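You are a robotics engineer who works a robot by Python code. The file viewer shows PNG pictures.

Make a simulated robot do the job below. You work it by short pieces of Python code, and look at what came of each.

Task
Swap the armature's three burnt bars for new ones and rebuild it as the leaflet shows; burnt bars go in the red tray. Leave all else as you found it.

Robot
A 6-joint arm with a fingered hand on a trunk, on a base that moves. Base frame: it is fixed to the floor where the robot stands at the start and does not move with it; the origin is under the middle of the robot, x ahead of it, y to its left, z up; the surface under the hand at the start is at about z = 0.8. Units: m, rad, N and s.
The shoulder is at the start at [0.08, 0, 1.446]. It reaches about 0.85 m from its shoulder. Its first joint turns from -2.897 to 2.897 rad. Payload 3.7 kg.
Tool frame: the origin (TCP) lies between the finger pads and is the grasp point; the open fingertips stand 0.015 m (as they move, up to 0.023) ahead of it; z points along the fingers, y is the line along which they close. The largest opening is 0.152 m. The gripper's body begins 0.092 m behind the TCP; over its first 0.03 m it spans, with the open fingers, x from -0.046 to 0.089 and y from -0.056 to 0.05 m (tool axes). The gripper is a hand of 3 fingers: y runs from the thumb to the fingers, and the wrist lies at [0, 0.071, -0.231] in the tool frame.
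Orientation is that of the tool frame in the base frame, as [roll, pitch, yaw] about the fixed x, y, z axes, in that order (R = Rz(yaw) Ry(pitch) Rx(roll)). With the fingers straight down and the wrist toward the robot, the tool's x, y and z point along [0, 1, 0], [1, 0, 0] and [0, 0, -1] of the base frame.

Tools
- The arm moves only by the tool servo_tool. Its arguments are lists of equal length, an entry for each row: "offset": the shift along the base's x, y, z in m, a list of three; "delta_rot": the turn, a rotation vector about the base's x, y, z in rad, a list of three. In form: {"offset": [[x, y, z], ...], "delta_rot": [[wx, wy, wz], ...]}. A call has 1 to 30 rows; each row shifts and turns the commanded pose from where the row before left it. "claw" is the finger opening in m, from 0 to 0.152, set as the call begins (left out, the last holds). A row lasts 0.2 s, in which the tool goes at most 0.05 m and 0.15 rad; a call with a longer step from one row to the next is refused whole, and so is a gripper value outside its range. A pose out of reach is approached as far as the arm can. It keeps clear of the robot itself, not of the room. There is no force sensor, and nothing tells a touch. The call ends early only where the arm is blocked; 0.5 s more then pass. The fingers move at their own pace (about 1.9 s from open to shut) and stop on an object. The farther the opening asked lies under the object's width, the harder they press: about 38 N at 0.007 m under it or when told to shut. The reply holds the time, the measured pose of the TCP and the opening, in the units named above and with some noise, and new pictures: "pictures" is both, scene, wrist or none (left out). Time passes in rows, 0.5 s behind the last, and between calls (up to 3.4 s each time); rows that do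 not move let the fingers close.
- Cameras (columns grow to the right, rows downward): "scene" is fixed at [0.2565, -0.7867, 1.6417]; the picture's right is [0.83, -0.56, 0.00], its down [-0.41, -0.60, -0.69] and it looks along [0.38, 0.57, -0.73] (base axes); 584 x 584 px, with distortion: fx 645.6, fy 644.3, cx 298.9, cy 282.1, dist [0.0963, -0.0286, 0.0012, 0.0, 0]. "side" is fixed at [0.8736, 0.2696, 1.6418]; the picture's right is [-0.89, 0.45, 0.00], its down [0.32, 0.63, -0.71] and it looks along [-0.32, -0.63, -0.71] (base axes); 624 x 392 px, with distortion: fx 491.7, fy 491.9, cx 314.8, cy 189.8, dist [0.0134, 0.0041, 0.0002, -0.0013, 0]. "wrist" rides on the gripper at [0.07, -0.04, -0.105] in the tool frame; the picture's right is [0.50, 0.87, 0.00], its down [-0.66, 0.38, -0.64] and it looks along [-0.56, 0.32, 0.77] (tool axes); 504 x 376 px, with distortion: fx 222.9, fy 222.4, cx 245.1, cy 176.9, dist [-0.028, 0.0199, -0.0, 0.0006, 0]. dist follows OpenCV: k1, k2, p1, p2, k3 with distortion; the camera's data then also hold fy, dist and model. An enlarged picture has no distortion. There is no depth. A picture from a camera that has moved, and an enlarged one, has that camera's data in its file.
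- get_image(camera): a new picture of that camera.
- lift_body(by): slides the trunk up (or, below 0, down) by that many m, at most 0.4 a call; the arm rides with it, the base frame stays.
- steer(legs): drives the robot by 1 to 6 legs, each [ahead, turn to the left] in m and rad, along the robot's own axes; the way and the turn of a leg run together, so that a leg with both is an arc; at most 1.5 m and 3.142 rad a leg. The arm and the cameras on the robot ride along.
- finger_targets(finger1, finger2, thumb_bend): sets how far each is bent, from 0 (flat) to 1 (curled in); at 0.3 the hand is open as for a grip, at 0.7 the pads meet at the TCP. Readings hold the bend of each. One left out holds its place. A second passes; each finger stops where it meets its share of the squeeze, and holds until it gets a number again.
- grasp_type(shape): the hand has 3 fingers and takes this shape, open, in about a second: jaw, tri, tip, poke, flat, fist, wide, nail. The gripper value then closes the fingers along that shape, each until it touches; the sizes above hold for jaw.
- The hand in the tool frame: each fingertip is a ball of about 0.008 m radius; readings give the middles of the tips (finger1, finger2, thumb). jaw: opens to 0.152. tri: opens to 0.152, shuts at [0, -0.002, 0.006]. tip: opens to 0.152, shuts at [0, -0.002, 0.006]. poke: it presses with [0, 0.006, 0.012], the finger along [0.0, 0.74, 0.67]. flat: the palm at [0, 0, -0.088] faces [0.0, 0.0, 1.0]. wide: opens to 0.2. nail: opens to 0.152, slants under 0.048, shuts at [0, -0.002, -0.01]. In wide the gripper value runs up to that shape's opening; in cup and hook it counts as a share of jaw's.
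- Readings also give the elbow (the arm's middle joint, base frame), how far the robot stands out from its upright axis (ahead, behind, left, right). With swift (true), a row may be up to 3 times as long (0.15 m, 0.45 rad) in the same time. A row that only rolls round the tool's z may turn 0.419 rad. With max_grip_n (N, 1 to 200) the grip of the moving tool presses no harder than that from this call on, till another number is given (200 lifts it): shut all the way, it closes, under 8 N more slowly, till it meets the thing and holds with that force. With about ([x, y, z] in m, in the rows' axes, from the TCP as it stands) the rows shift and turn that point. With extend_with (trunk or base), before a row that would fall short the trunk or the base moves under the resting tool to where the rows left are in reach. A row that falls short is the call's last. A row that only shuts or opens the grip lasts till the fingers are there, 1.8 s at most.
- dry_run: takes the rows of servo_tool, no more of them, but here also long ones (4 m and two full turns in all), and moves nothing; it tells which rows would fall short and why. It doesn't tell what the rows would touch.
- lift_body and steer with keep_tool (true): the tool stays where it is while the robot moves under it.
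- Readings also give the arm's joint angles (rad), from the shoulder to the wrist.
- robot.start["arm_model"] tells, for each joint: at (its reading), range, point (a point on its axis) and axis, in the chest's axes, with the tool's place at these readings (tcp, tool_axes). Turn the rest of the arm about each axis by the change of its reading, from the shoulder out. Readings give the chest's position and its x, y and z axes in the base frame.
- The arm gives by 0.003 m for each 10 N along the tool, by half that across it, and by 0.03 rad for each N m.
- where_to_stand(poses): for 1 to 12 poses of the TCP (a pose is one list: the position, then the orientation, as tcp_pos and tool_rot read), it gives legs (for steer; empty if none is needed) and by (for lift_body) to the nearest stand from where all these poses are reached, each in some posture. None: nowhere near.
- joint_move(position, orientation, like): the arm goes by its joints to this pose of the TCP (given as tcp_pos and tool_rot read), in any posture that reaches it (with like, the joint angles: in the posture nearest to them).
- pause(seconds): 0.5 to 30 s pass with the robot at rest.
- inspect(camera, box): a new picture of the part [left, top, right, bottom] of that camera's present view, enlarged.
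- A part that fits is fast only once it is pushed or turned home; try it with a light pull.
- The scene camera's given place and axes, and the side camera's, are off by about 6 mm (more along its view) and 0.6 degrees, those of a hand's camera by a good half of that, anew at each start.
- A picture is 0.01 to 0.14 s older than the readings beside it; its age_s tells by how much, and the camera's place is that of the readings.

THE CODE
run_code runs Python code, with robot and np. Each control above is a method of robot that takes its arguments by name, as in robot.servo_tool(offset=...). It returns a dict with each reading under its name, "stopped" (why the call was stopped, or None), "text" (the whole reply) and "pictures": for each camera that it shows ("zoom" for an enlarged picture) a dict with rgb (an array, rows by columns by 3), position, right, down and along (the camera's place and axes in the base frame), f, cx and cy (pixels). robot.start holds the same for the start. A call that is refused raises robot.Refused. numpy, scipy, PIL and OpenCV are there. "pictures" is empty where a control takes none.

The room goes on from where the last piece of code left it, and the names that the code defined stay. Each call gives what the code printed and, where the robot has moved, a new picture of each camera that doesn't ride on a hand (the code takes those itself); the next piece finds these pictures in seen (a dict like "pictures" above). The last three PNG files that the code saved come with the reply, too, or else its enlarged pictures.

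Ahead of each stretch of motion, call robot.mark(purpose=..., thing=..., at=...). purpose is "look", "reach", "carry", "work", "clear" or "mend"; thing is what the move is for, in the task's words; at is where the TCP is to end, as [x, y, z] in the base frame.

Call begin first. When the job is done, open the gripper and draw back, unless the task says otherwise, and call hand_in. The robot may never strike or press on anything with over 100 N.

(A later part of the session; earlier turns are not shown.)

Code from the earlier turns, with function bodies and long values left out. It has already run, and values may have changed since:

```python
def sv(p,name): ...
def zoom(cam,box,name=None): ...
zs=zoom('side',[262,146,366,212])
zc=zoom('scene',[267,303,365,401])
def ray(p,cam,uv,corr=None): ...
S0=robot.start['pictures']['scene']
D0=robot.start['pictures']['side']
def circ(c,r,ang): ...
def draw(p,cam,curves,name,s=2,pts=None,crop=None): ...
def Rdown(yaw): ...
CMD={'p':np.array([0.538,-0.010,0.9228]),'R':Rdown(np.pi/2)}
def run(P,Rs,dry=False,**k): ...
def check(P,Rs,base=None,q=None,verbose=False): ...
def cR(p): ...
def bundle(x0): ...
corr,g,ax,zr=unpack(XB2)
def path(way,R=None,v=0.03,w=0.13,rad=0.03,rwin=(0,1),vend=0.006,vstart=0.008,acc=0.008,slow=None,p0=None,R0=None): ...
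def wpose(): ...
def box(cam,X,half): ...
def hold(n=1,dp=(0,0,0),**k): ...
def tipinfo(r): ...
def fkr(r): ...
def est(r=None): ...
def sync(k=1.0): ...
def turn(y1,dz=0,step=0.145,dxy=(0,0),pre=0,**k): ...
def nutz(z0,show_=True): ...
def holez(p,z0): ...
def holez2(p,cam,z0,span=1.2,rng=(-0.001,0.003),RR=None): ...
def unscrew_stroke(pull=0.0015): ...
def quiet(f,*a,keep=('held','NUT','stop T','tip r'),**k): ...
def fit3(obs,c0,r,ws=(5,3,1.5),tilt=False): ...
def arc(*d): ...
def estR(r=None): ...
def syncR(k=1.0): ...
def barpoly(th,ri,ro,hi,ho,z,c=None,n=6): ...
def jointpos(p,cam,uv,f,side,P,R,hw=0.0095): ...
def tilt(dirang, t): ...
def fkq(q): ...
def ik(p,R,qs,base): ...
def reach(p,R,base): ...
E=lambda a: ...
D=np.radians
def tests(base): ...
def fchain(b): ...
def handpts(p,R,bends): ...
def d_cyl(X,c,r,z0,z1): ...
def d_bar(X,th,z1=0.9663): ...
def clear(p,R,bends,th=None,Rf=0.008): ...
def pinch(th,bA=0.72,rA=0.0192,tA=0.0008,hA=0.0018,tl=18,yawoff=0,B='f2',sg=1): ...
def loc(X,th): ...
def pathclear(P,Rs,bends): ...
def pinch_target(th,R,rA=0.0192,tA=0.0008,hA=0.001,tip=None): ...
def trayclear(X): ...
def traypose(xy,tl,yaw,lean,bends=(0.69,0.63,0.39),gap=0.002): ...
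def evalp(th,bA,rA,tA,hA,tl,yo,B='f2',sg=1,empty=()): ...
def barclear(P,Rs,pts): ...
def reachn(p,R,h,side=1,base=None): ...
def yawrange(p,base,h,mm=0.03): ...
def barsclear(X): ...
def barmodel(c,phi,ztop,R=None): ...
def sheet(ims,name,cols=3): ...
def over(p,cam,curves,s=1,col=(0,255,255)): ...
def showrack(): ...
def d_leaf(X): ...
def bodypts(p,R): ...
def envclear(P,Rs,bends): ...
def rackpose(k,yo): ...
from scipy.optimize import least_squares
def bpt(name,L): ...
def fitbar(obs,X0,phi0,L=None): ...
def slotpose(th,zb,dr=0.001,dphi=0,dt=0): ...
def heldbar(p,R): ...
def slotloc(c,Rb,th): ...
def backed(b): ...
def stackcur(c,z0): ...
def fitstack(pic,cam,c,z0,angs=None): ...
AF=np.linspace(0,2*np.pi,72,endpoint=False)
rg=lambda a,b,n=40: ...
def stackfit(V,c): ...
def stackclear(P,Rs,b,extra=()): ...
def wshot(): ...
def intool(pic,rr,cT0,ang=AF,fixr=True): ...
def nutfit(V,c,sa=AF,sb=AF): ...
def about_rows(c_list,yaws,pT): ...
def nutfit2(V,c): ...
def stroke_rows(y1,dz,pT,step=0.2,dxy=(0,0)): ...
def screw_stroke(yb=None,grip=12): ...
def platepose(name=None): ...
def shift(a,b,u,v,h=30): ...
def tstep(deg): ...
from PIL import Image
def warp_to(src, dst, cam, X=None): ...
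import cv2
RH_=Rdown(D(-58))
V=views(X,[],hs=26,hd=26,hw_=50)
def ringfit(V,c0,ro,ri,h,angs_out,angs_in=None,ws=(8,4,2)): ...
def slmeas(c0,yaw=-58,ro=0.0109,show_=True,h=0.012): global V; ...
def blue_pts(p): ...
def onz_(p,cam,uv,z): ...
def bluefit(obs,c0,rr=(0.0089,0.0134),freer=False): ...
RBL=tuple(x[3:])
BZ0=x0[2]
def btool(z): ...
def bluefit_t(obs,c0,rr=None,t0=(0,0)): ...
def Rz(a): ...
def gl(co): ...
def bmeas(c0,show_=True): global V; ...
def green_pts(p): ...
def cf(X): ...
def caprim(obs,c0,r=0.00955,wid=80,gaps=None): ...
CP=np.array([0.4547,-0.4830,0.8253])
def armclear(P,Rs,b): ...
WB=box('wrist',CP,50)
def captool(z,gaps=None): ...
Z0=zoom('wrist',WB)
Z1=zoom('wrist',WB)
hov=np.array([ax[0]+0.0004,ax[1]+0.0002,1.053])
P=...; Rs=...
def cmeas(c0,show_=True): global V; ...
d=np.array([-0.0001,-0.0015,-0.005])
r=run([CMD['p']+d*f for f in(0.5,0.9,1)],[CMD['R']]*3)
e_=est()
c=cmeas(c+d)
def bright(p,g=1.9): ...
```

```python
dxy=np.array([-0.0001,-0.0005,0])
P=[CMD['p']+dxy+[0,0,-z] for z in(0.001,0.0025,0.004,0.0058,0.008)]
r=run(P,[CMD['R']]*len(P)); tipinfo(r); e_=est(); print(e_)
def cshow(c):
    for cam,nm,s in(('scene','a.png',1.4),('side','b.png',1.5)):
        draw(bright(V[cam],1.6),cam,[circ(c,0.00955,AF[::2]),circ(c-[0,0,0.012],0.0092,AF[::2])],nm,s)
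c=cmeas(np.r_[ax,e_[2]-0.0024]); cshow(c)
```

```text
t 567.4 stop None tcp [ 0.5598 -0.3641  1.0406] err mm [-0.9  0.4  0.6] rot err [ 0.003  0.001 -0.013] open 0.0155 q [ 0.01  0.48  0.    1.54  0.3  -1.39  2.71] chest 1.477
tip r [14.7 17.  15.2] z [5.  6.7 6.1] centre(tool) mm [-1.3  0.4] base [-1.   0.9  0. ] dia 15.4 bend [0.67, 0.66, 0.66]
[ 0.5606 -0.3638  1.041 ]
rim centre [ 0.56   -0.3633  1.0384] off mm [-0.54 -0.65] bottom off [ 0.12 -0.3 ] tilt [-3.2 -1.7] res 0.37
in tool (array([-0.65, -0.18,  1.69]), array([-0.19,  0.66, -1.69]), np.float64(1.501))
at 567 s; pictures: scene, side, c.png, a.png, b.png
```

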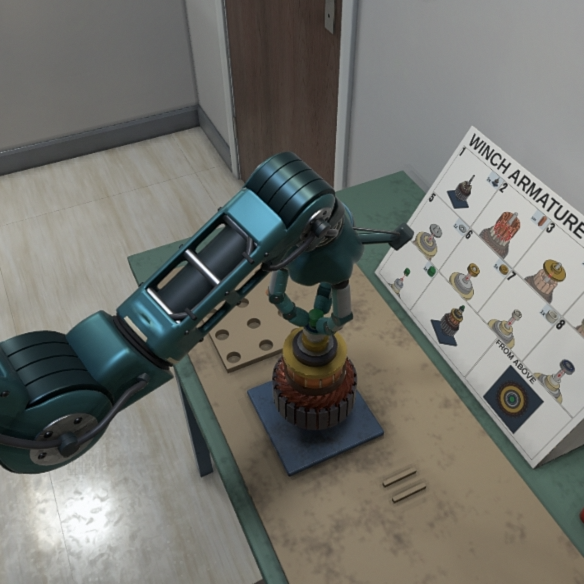

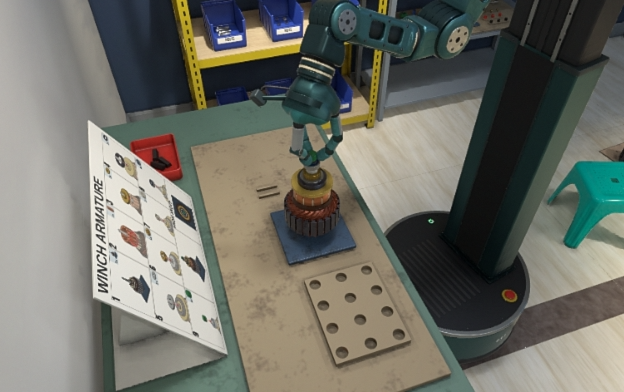

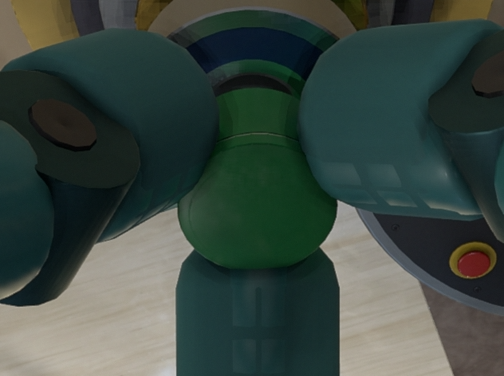

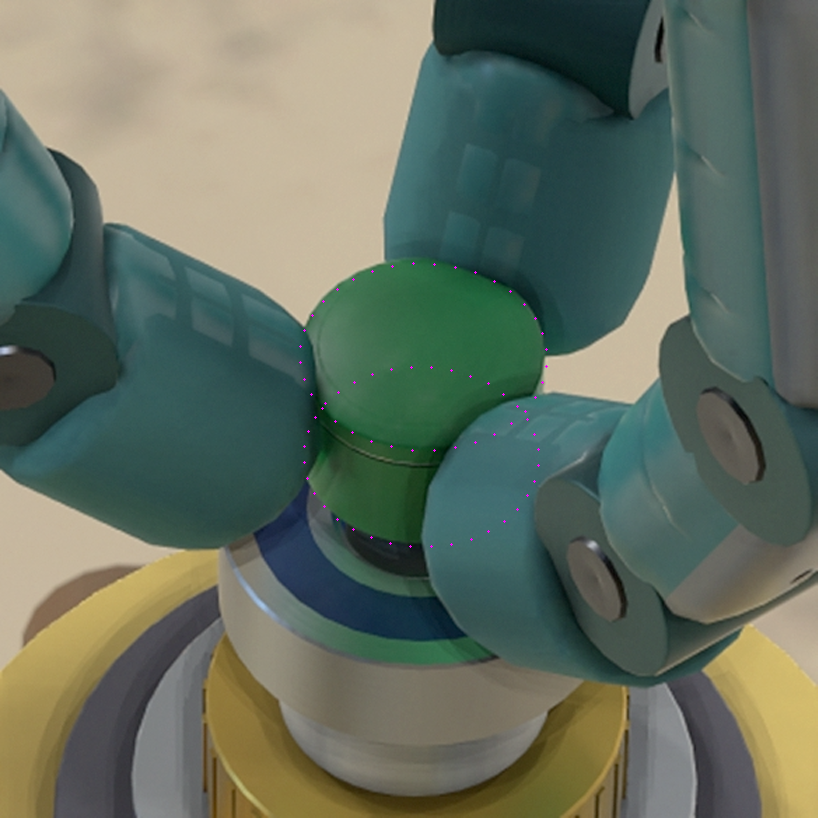

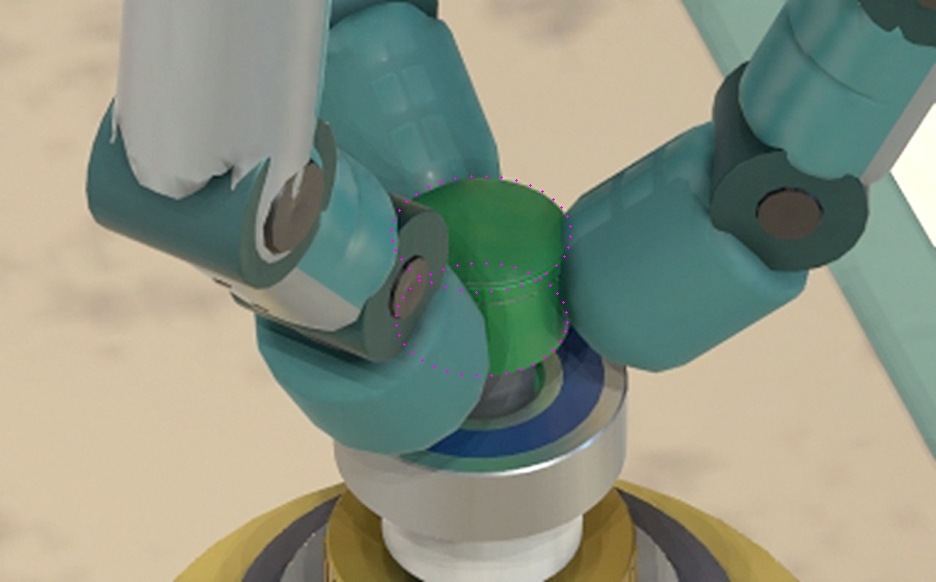

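```python
robot.mark(purpose="work",thing="green cap",at=[0.5605,-0.3627,1.036])
dxy=np.array([0.0004,0.0006,0])
P=[CMD['p']+dxy+[0,0,-z] for z in(0.0015,0.003,0.0045,0.006,0.0072,0.0075)]
r=run(P,[CMD['R']]*len(P)); tipinfo(r); e_=est(); print(e_)
c=cmeas(np.r_[ax,1.035]); cshow(c)
sheet([bright(V['scene'],1.5)['rgb'],warp_to(zc,V['scene'],'scene')],'c.png',2)
```

```text
t 569.1 stop None tcp [ 0.5616 -0.3634  1.0343] err mm [0.5 0.5 1.8] rot err [ 0.004 -0.004 -0.013] open 0.016 q [ 0.01  0.47  0.    1.52  0.31 -1.36  2.7 ] chest 1.4766
tip r [13.7 16.8 14.5] z [5.2 5.  6.7] centre(tool) mm [-1.8  0.4] base [-1.3  1.4 -0. ] dia 14.2 bend [0.67, 0.66, 0.66]
[ 0.5615 -0.3637  1.035 ]
rim centre [ 0.5605 -0.3632  1.0356] off mm [-0.07 -0.56] bottom off [ 0.42 -0.58] tilt [-2.3  0.1] res 0.5
in tool (array([-4.05,  2.04,  3.97]), array([-3.83,  2.42, -3.97]), np.float64(1.29))
at 569 s; pictures: scene, side, a.png, b.png, c.png
```

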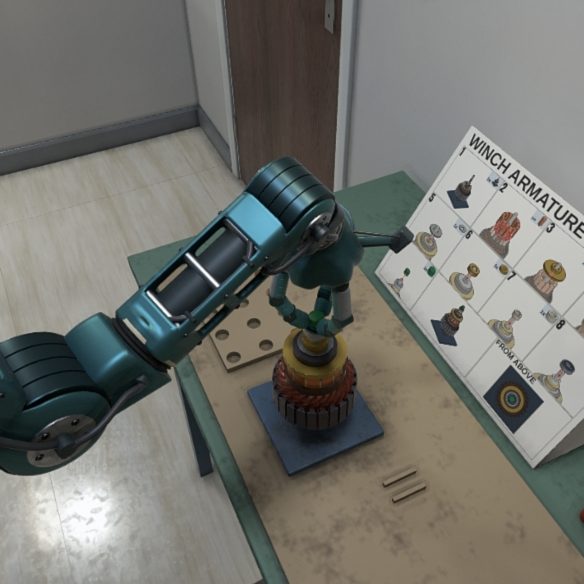

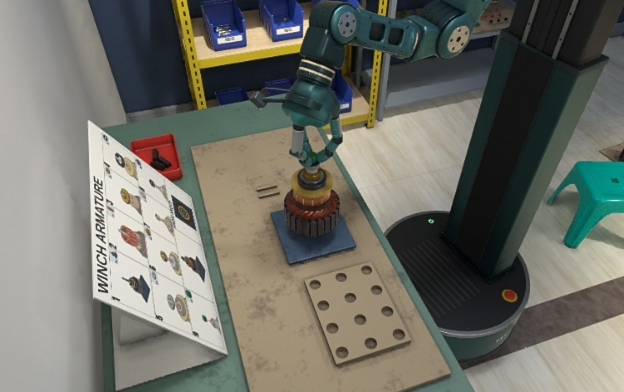

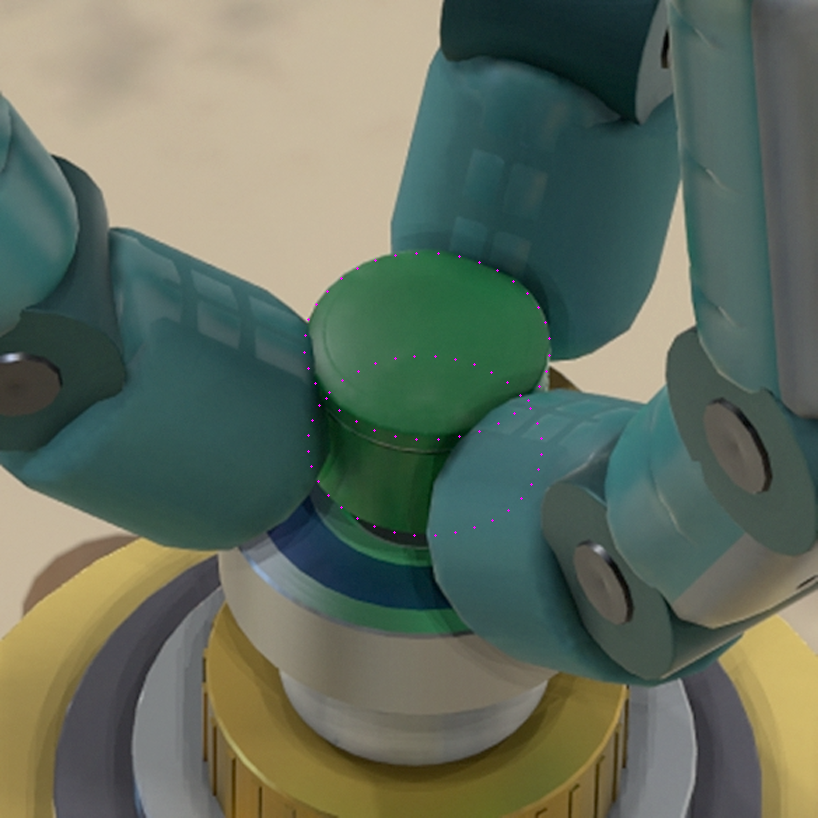

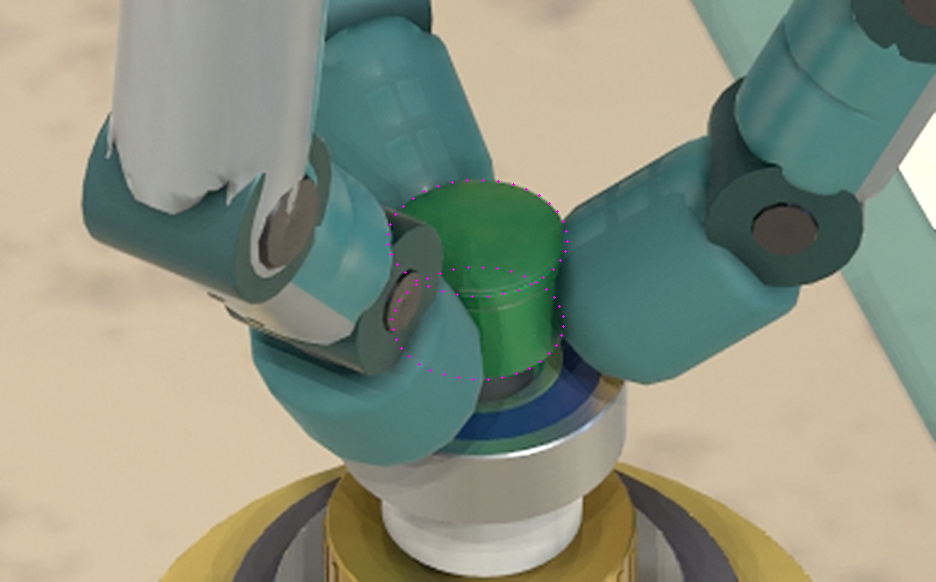

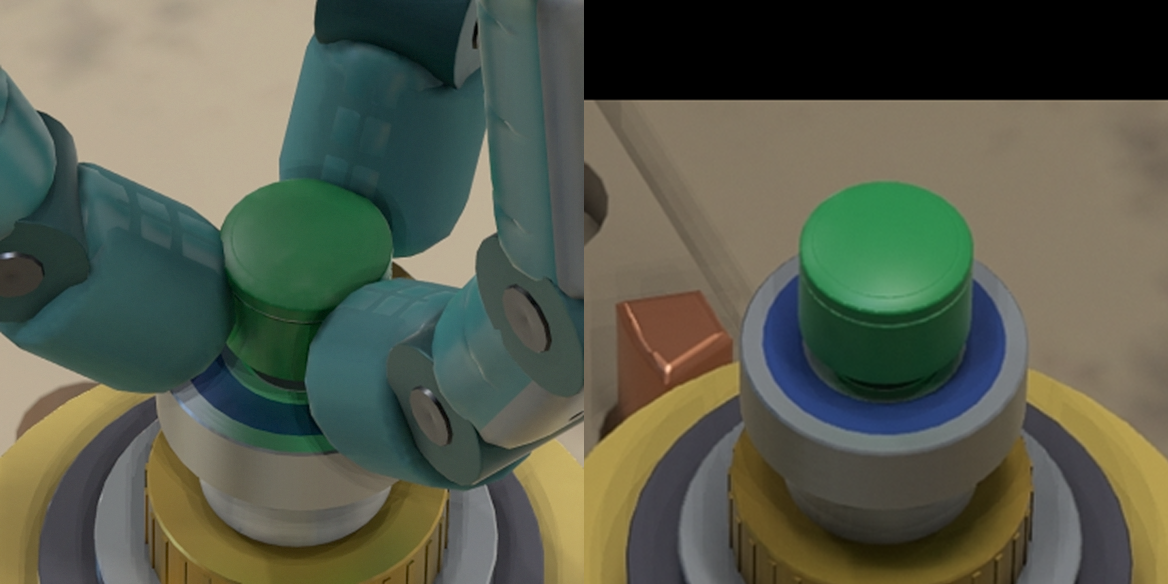

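```python
dxy=np.array([-0.0002,0.0004,0])
P=[CMD['p']]+[CMD['p']+dxy+[0,0,-z] for z in(0.0005,0.0015,0.0027,0.0035,0.0036)]
r=run(P,[CMD['R']]*len(P),max_grip_n=26); tipinfo(r); e_=est(); print(e_)
c=cmeas(np.r_[ax,1.035]); cshow(c)
sheet([bright(V['scene'],1.5)['rgb'],warp_to(zc,V['scene'],'scene')],'c.png',2)
```

```text
t 570.8 stop None tcp [ 0.5607 -0.363   1.0333] err mm [-0.2  0.5  4.4] rot err [ 0.002 -0.005 -0.013] open 0.0171 q [ 0.01  0.47  0.    1.52  0.3  -1.36  2.7 ] chest 1.4765
tip r [13.7 15.4 12.3] z [3.9 4.9 5.3] centre(tool) mm [-1.   1.5] base [-1.8  0.1 -0. ] dia 11.7 bend [0.68, 0.67, 0.66]
[ 0.5611 -0.3631  1.0329]
rim centre [ 0.5603 -0.3629  1.0346] off mm [-0.22 -0.19] bottom off [ 0.35 -0.19] tilt [-2.7  0. ] res 0.76
in tool (array([-3.33,  2.01,  2.22]), array([-3.44,  1.82, -2.22]), np.float64(1.315))
at 571 s; pictures: scene, side, a.png, b.png, c.png
```

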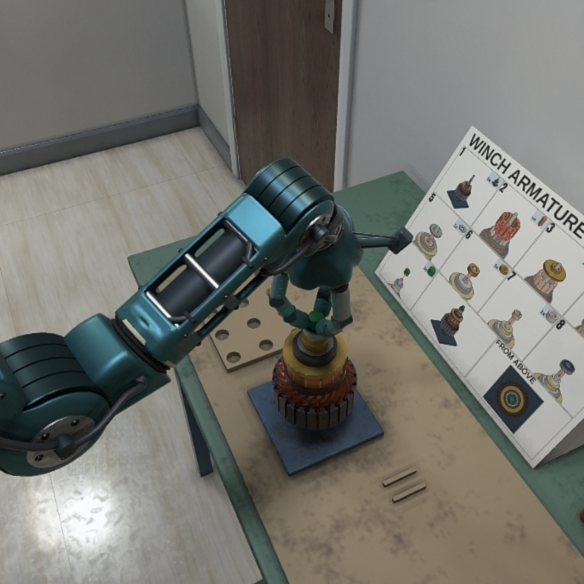

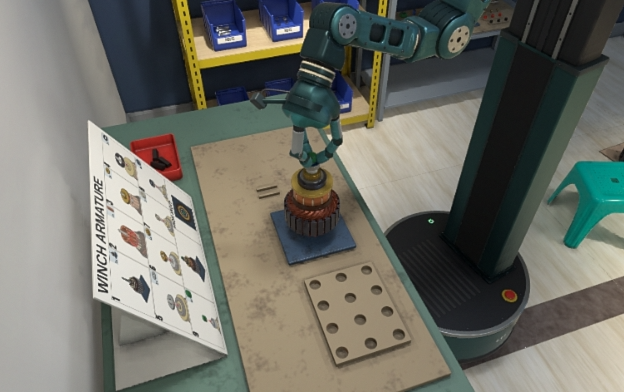

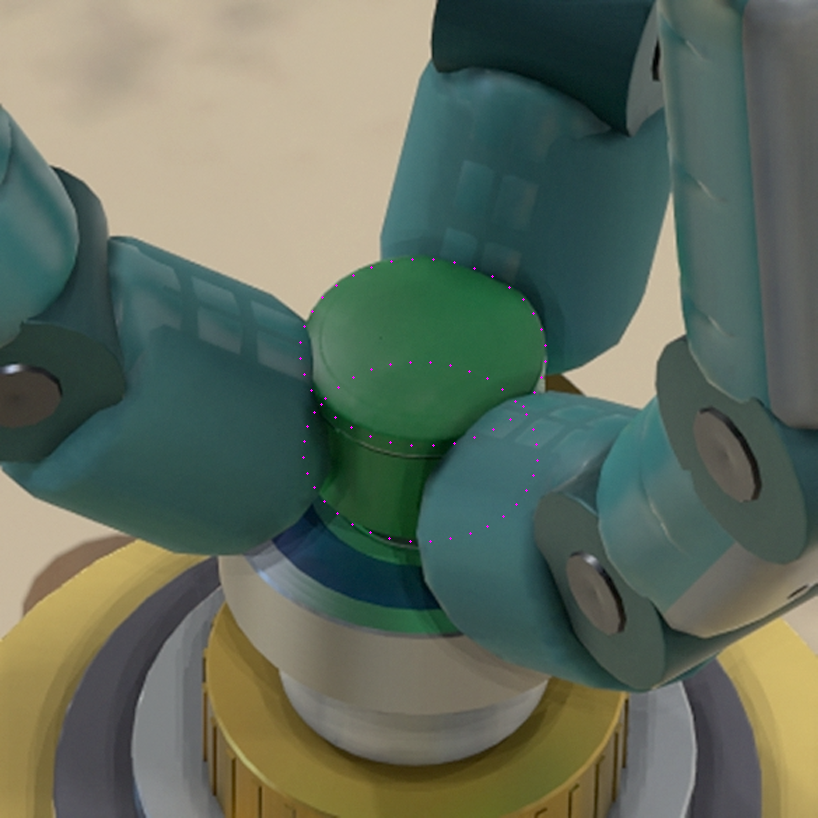

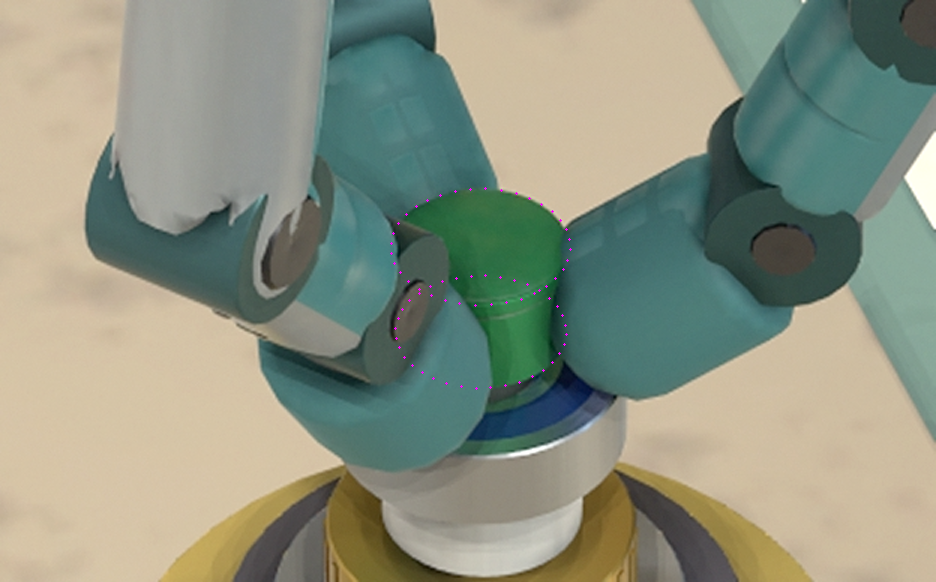

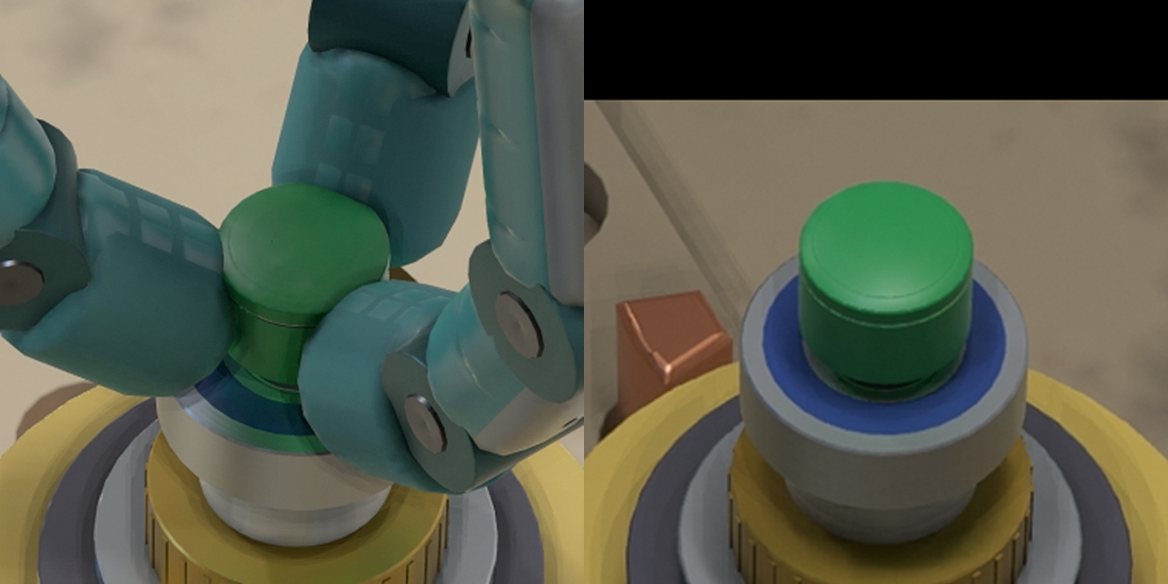

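```python
P=[CMD['p']+[0,0,z] for z in(0.002,0.004,0.0055,0.0066)]
r=run(P,[CMD['R']]*len(P),max_grip_n=8); tipinfo(r); e_=est(); print(e_)
c=cmeas(np.r_[ax,1.035]); cshow(c)
sheet([bright(V['scene'],1.5)['rgb'],warp_to(zc,V['scene'],'scene')],'c.png',2)
```

```text
t 572.1 stop None tcp [ 0.561  -0.363   1.0355] err mm [0.1 0.5 0. ] rot err [ 0.002  0.001 -0.012] open 0.0159 q [ 0.01  0.47  0.    1.53  0.3  -1.37  2.71] chest 1.4756
tip r [14.7 15.8 15.7] z [4.9 6.7 5.5] centre(tool) mm [-0.6 -0.3] base [-0.1  0.7  0. ] dia 14.8 bend [0.67, 0.66, 0.66]
[ 0.5603 -0.3628  1.0351]
rim centre [ 0.5604 -0.3628  1.0347] off mm [-0.13 -0.16] bottom off [ 0.38 -0.22] tilt [-2.4  0.3] res 0.47
in tool (array([ 4.5 , -2.47, -6.19]), array([ 4.46, -2.58,  6.18]), np.float64(1.117))
at 572 s; pictures: scene, side, a.png, b.png, c.png
```

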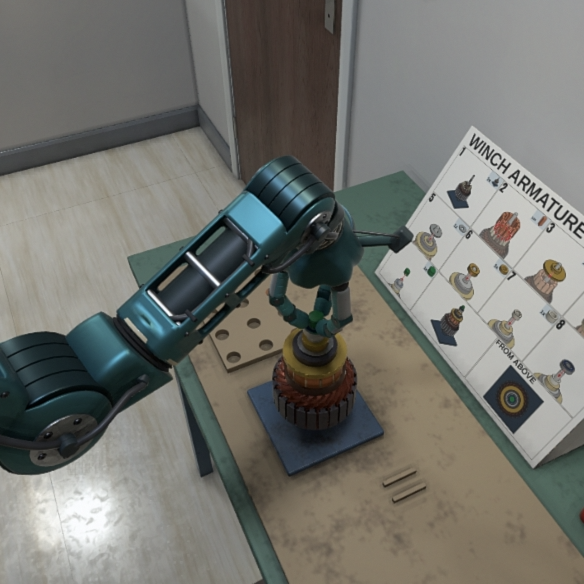

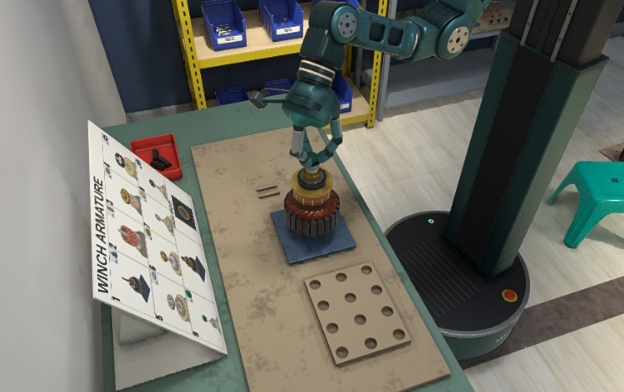

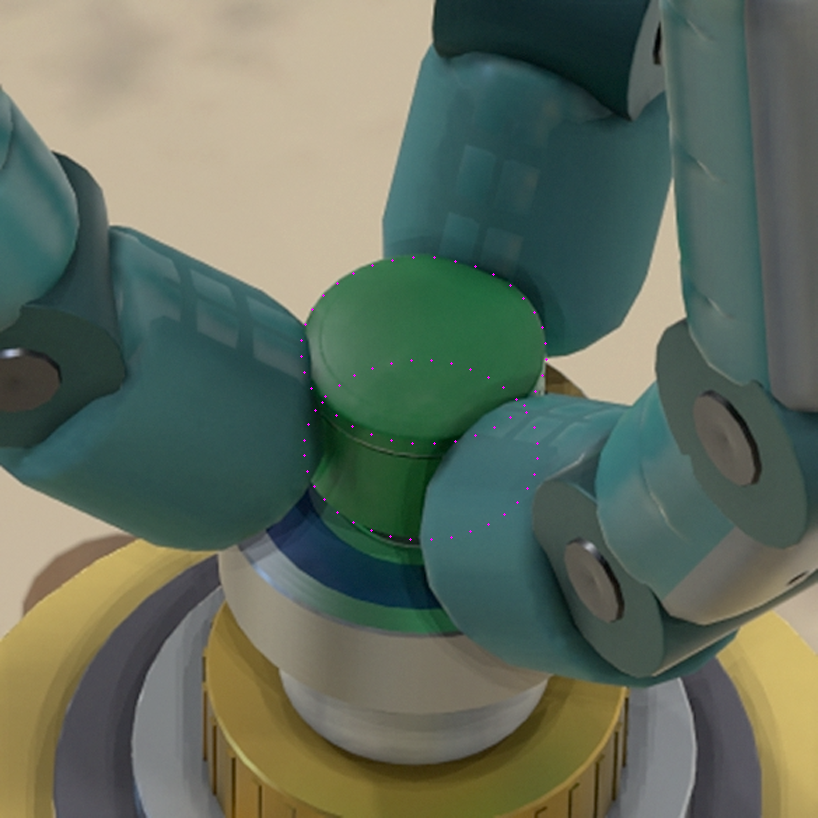

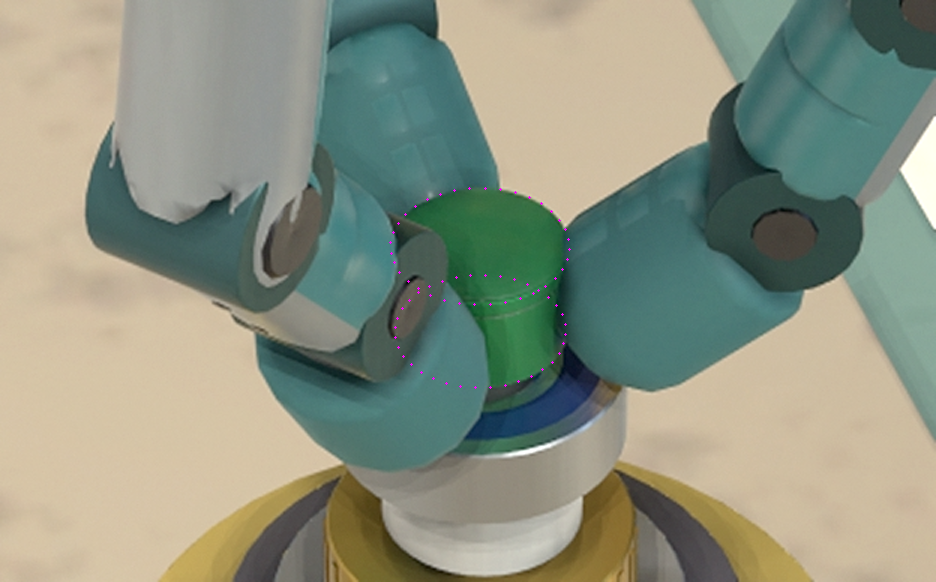

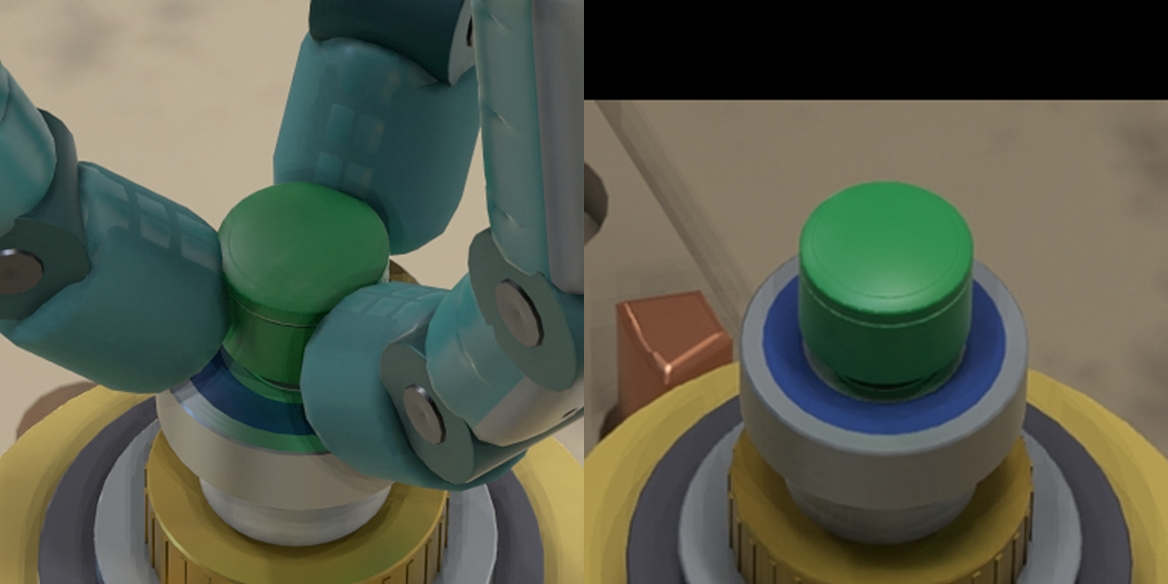

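```python
P=[CMD['p']+[0,0,z] for z in(0.0009,0.0016)]
r=run(P,[CMD['R']]*len(P)); tipinfo(r); e_=est(); print(e_,CMD['p'])
c=cmeas(np.r_[ax,1.035]); cshow(c)
sheet([bright(V['scene'],1.5)['rgb'],warp_to(zc,V['scene'],'scene')],'c.png',2)
```

```text
t 573.0 stop None tcp [ 0.5611 -0.363   1.036 ] err mm [ 0.2  0.5 -1.1] rot err [ 0.003  0.003 -0.012] open 0.0158 q [ 0.01  0.47  0.    1.53  0.3  -1.38  2.71] chest 1.4756
tip r [14.7 15.8 15.2] z [5.6 6.7 6. ] centre(tool) mm [-0.6  0.1] base [-0.4  0.5  0. ] dia 14.5 bend [0.67, 0.66, 0.66]
[ 0.5605 -0.3631  1.0358] [ 0.5609 -0.3635  1.0371]
rim centre [ 0.5604 -0.3629  1.0347] off mm [-0.1  -0.18] bottom off [ 0.36 -0.2 ] tilt [-2.2  0.1] res 0.5
in tool (array([ 3.83, -2.87, -5.23]), array([ 4.45, -1.8 ,  5.21]), np.float64(1.047))
at 573 s; pictures: scene, side, a.png, b.png, c.png
```

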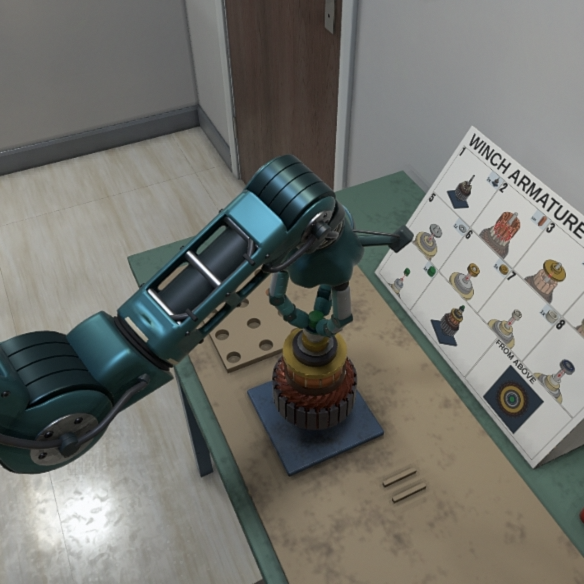

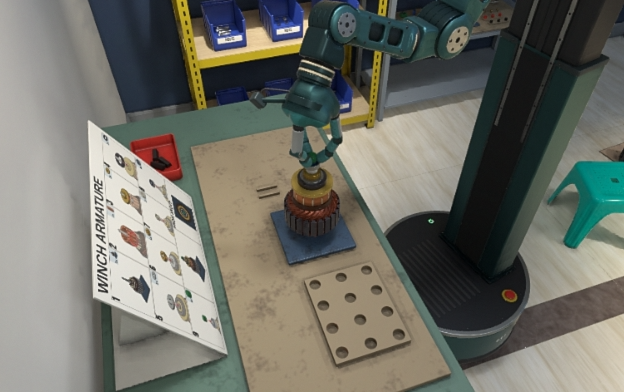

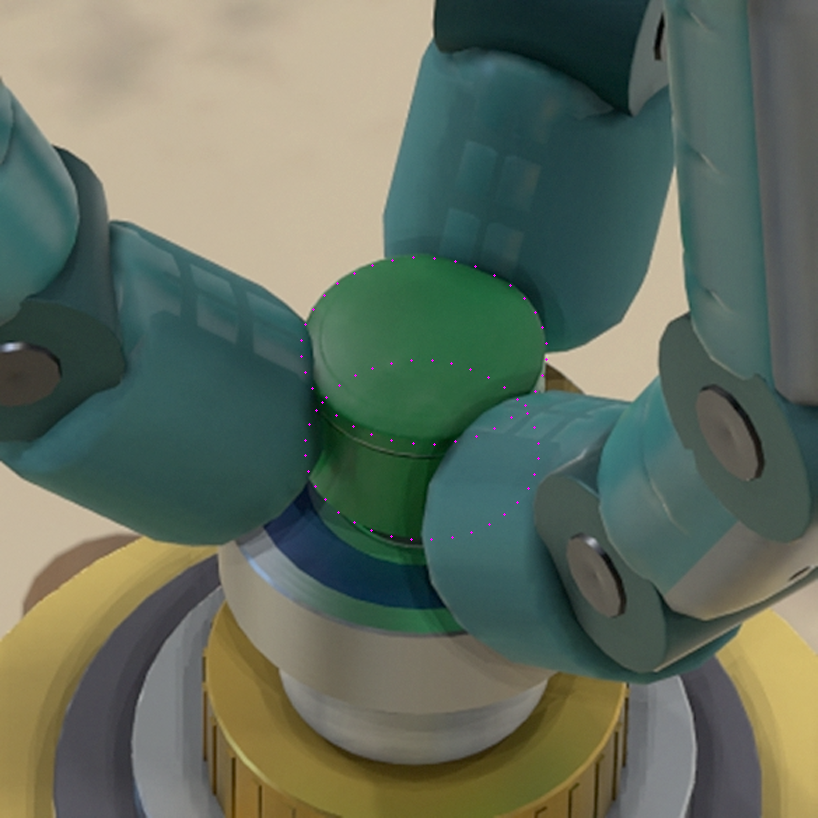

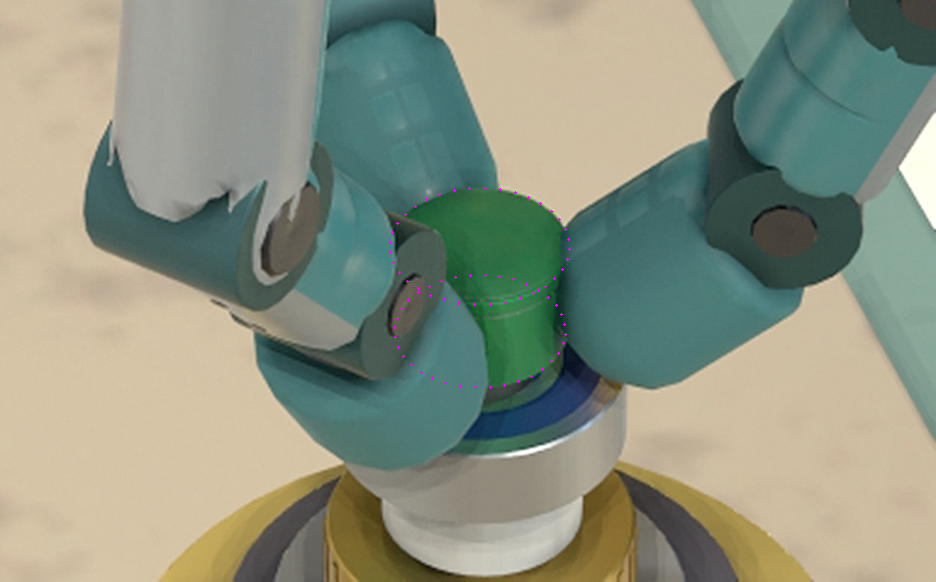

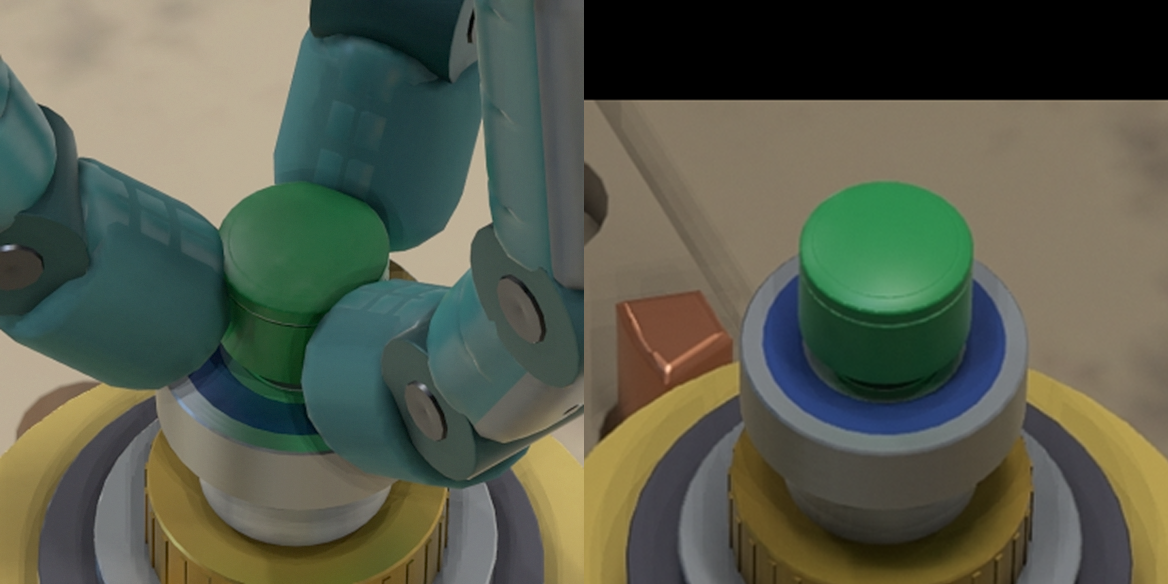

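```python
END=np.array([0.45,-0.33,1.12])
robot.mark(purpose="clear",thing="green cap",at=list(END))
r=hold(1,max_grip_n=3); r=hold(1,claw=0.06); tipinfo(r)
P,Rs=path([[ax[0],ax[1],1.10],END],Rdown(D(-42)),v=0.035,rad=0.035,rwin=(0.2,1),slow=(0.015,0.015,0,0.02))
check(P,Rs); cl=armclear(P,Rs,0.54); print(cl); envclear(P,Rs,(0.54,)*3); print(np.round(P,3))
if min(cl.values())>5: r=run(P,Rs)
zc2=zoom('scene',[267,300,365,398]); zs2=zoom('side',[260,140,366,206])
sheet([zc2['rgb'],warp_to(zc,zc2,'scene')],'a.png',2); sheet([zs2['rgb'],warp_to(zs,zs2,'side')],'b.png',2)
```

```text
t 573.7 stop None tcp [ 0.5616 -0.363   1.0363] err mm [ 0.7  0.5 -0.8] rot err [ 0.004  0.002 -0.012] open 0.0157 q [ 0.01  0.47  0.    1.53  0.3  -1.37  2.71] chest 1.4757
t 575.2 stop None tcp [ 0.5617 -0.3637  1.0374] err mm [ 0.8 -0.2  0.3] rot err [ 0.002  0.001 -0.012] open 0.0597 q [ 0.01  0.48  0.    1.53  0.3  -1.38  2.71] chest 1.4757
tip r [38.3 37.9 39. ] z [6.2 6.1 5.8] centre(tool) mm [ 0.2 -0.6] base [ 0.6  0.1 -0. ] dia 60.8 bend [0.54, 0.54, 0.54]
rows 8 min margin 0.145 joint 6 row 7, max err 0.0000, min elbow 1.56 end q [-0.06  0.36  0.    2.11  0.44 -1.86  2.71]
{'fing': 23, 'body': 77}
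{'leaf': 276, 'shaft body': 78, 'shaft fing': 25}
[[ 0.561 -0.363  1.049]
 [ 0.561 -0.363  1.066]
 [ 0.555 -0.361  1.089]
 [ 0.53  -0.354  1.105]
 [ 0.499 -0.345  1.111]
 [ 0.476 -0.338  1.115]
 [ 0.459 -0.333  1.118]
 [ 0.45  -0.33   1.12 ]]
t 577.4 stop None tcp [ 0.4499 -0.3303  1.1204] err mm [-0.1 -0.3  0.4] rot err [ 0.     0.001 -0.014] open 0.0597 q [-0.06  0.36  0.    2.11  0.44 -1.86  2.72] chest 1.4755
at 577 s; pictures: scene, side, a.png, b.png
```

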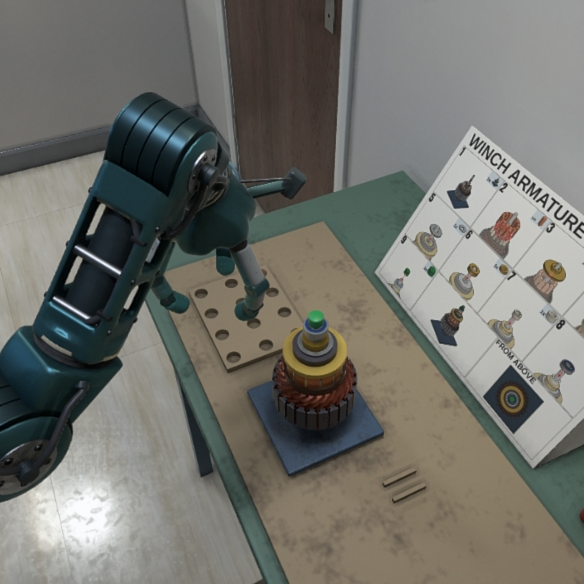

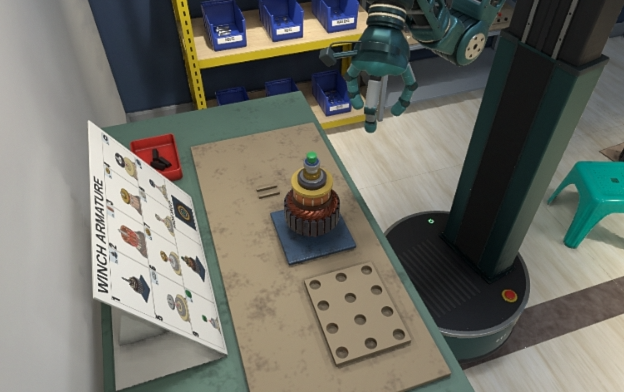

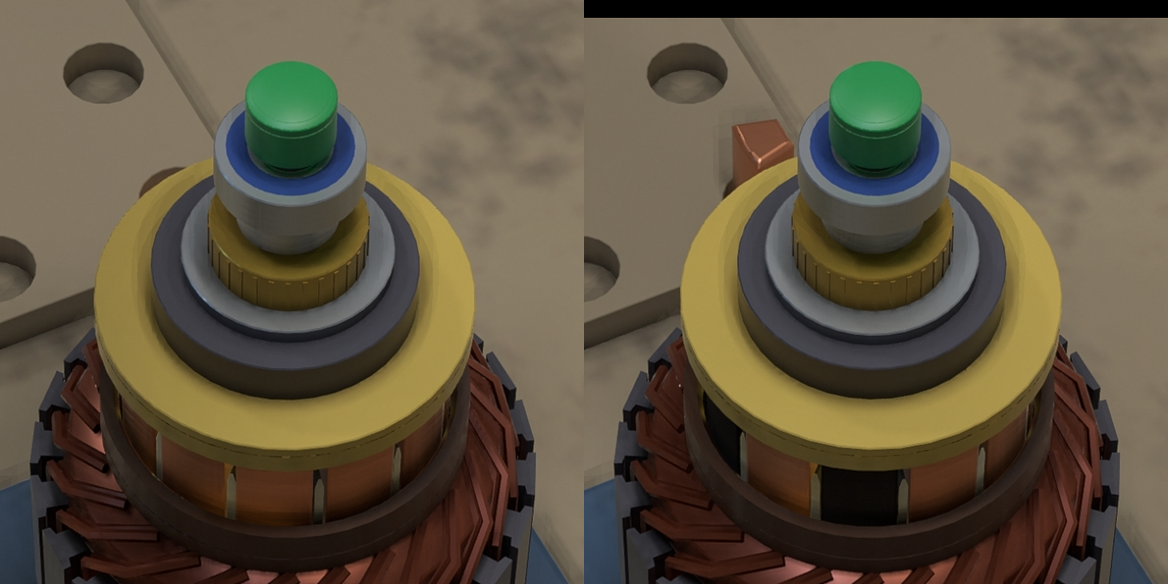

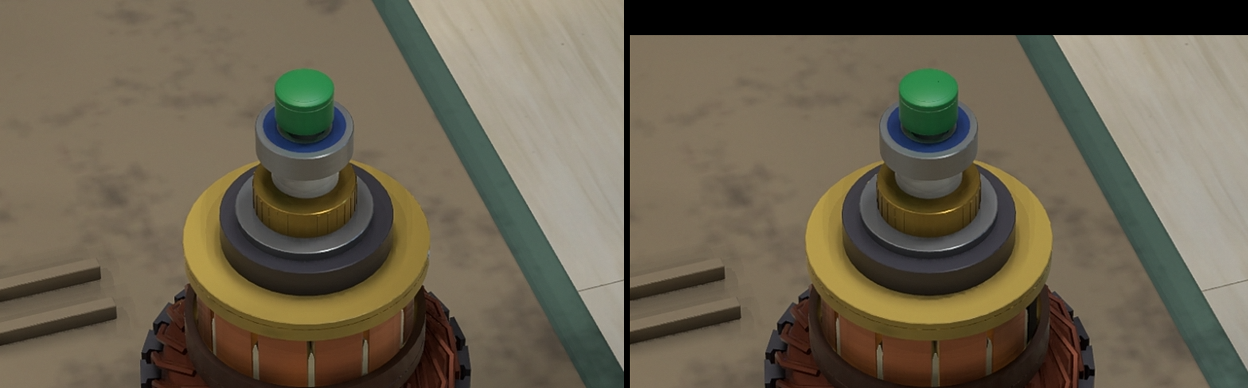

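```python
print('cap',caprim([(zc2,'scene'),(zs2,'side')],[*ax,1.034])[0],'as found',caprim([(zc,'scene'),(zs,'side')],[*ax,1.034])[0])
print('bearing',bluefit([(zc2,'scene'),(zs2,'side')],[*ax,1.0186],rr=RBL)[0],'as found',BZ0)
zt_=zoom('side',[115,125,205,182]); wz=robot.get_image(camera='wrist')['pictures']['wrist']; zw=zoom('wrist',box('wrist',[*ax,0.97],75))
sheet([zt_['rgb'],cv2.resize(zw['rgb'],(520,388))],'c.png',2) if False else Image.fromarray(np.hstack([zt_['rgb'],cv2.resize(zw['rgb'],(520,zt_['rgb'].shape[0]))])).save('c.png')
sN=robot.get_image(camera='scene')['pictures']['scene']; dN=robot.get_image(camera='side')['pictures']['side']
sheet([S0['rgb'],sN['rgb']],'a.png',2); sheet([D0['rgb'],dN['rgb']],'b.png',2)
```

```text
cap [ 0.5605 -0.3626  1.0347] as found [ 0.5605 -0.3627  1.0348]
bearing [ 0.5605 -0.3627  1.0192] as found 1.0191939948653694
at 577 s; pictures: c.png, a.png, b.png
```

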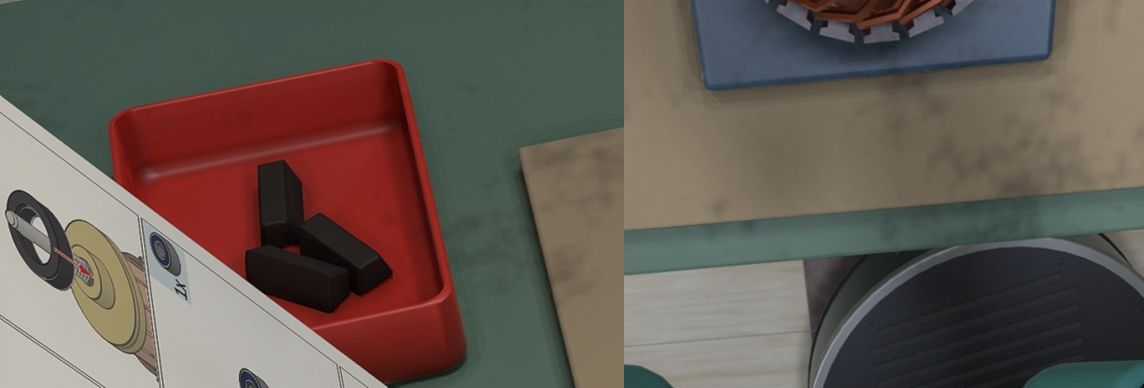

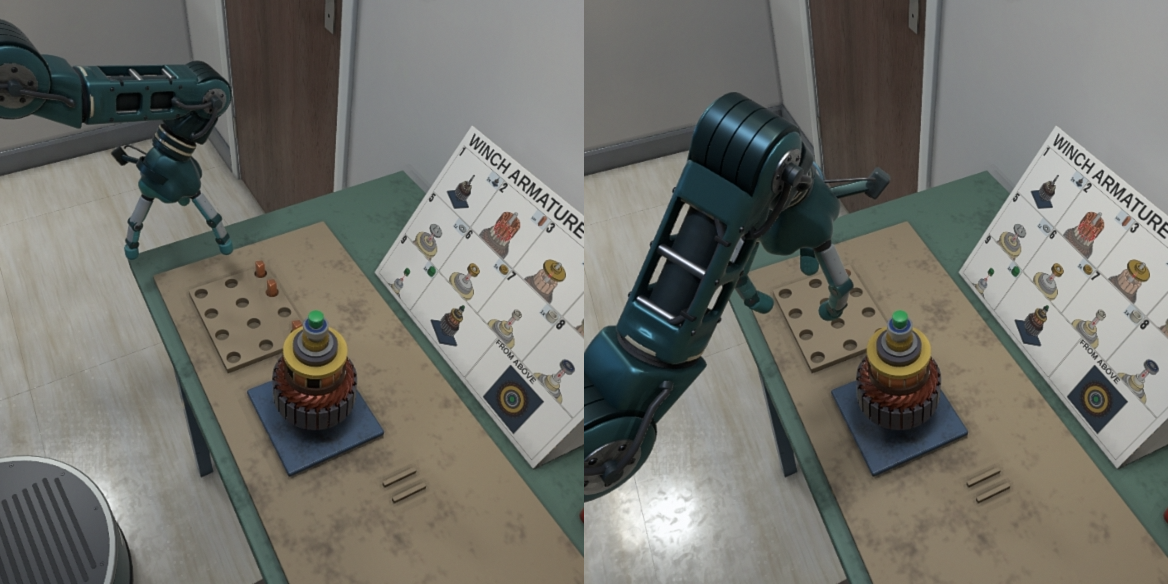

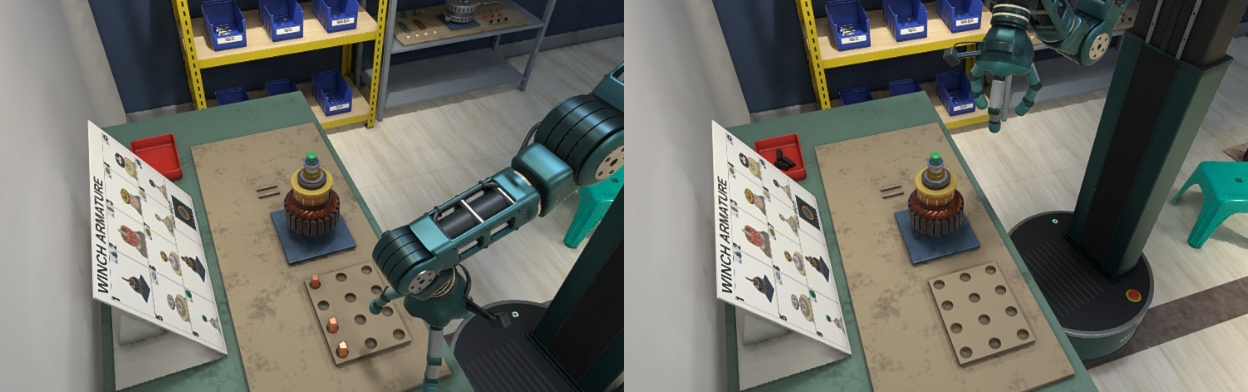

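Request:
hand_in()

```text
Handed in.
```

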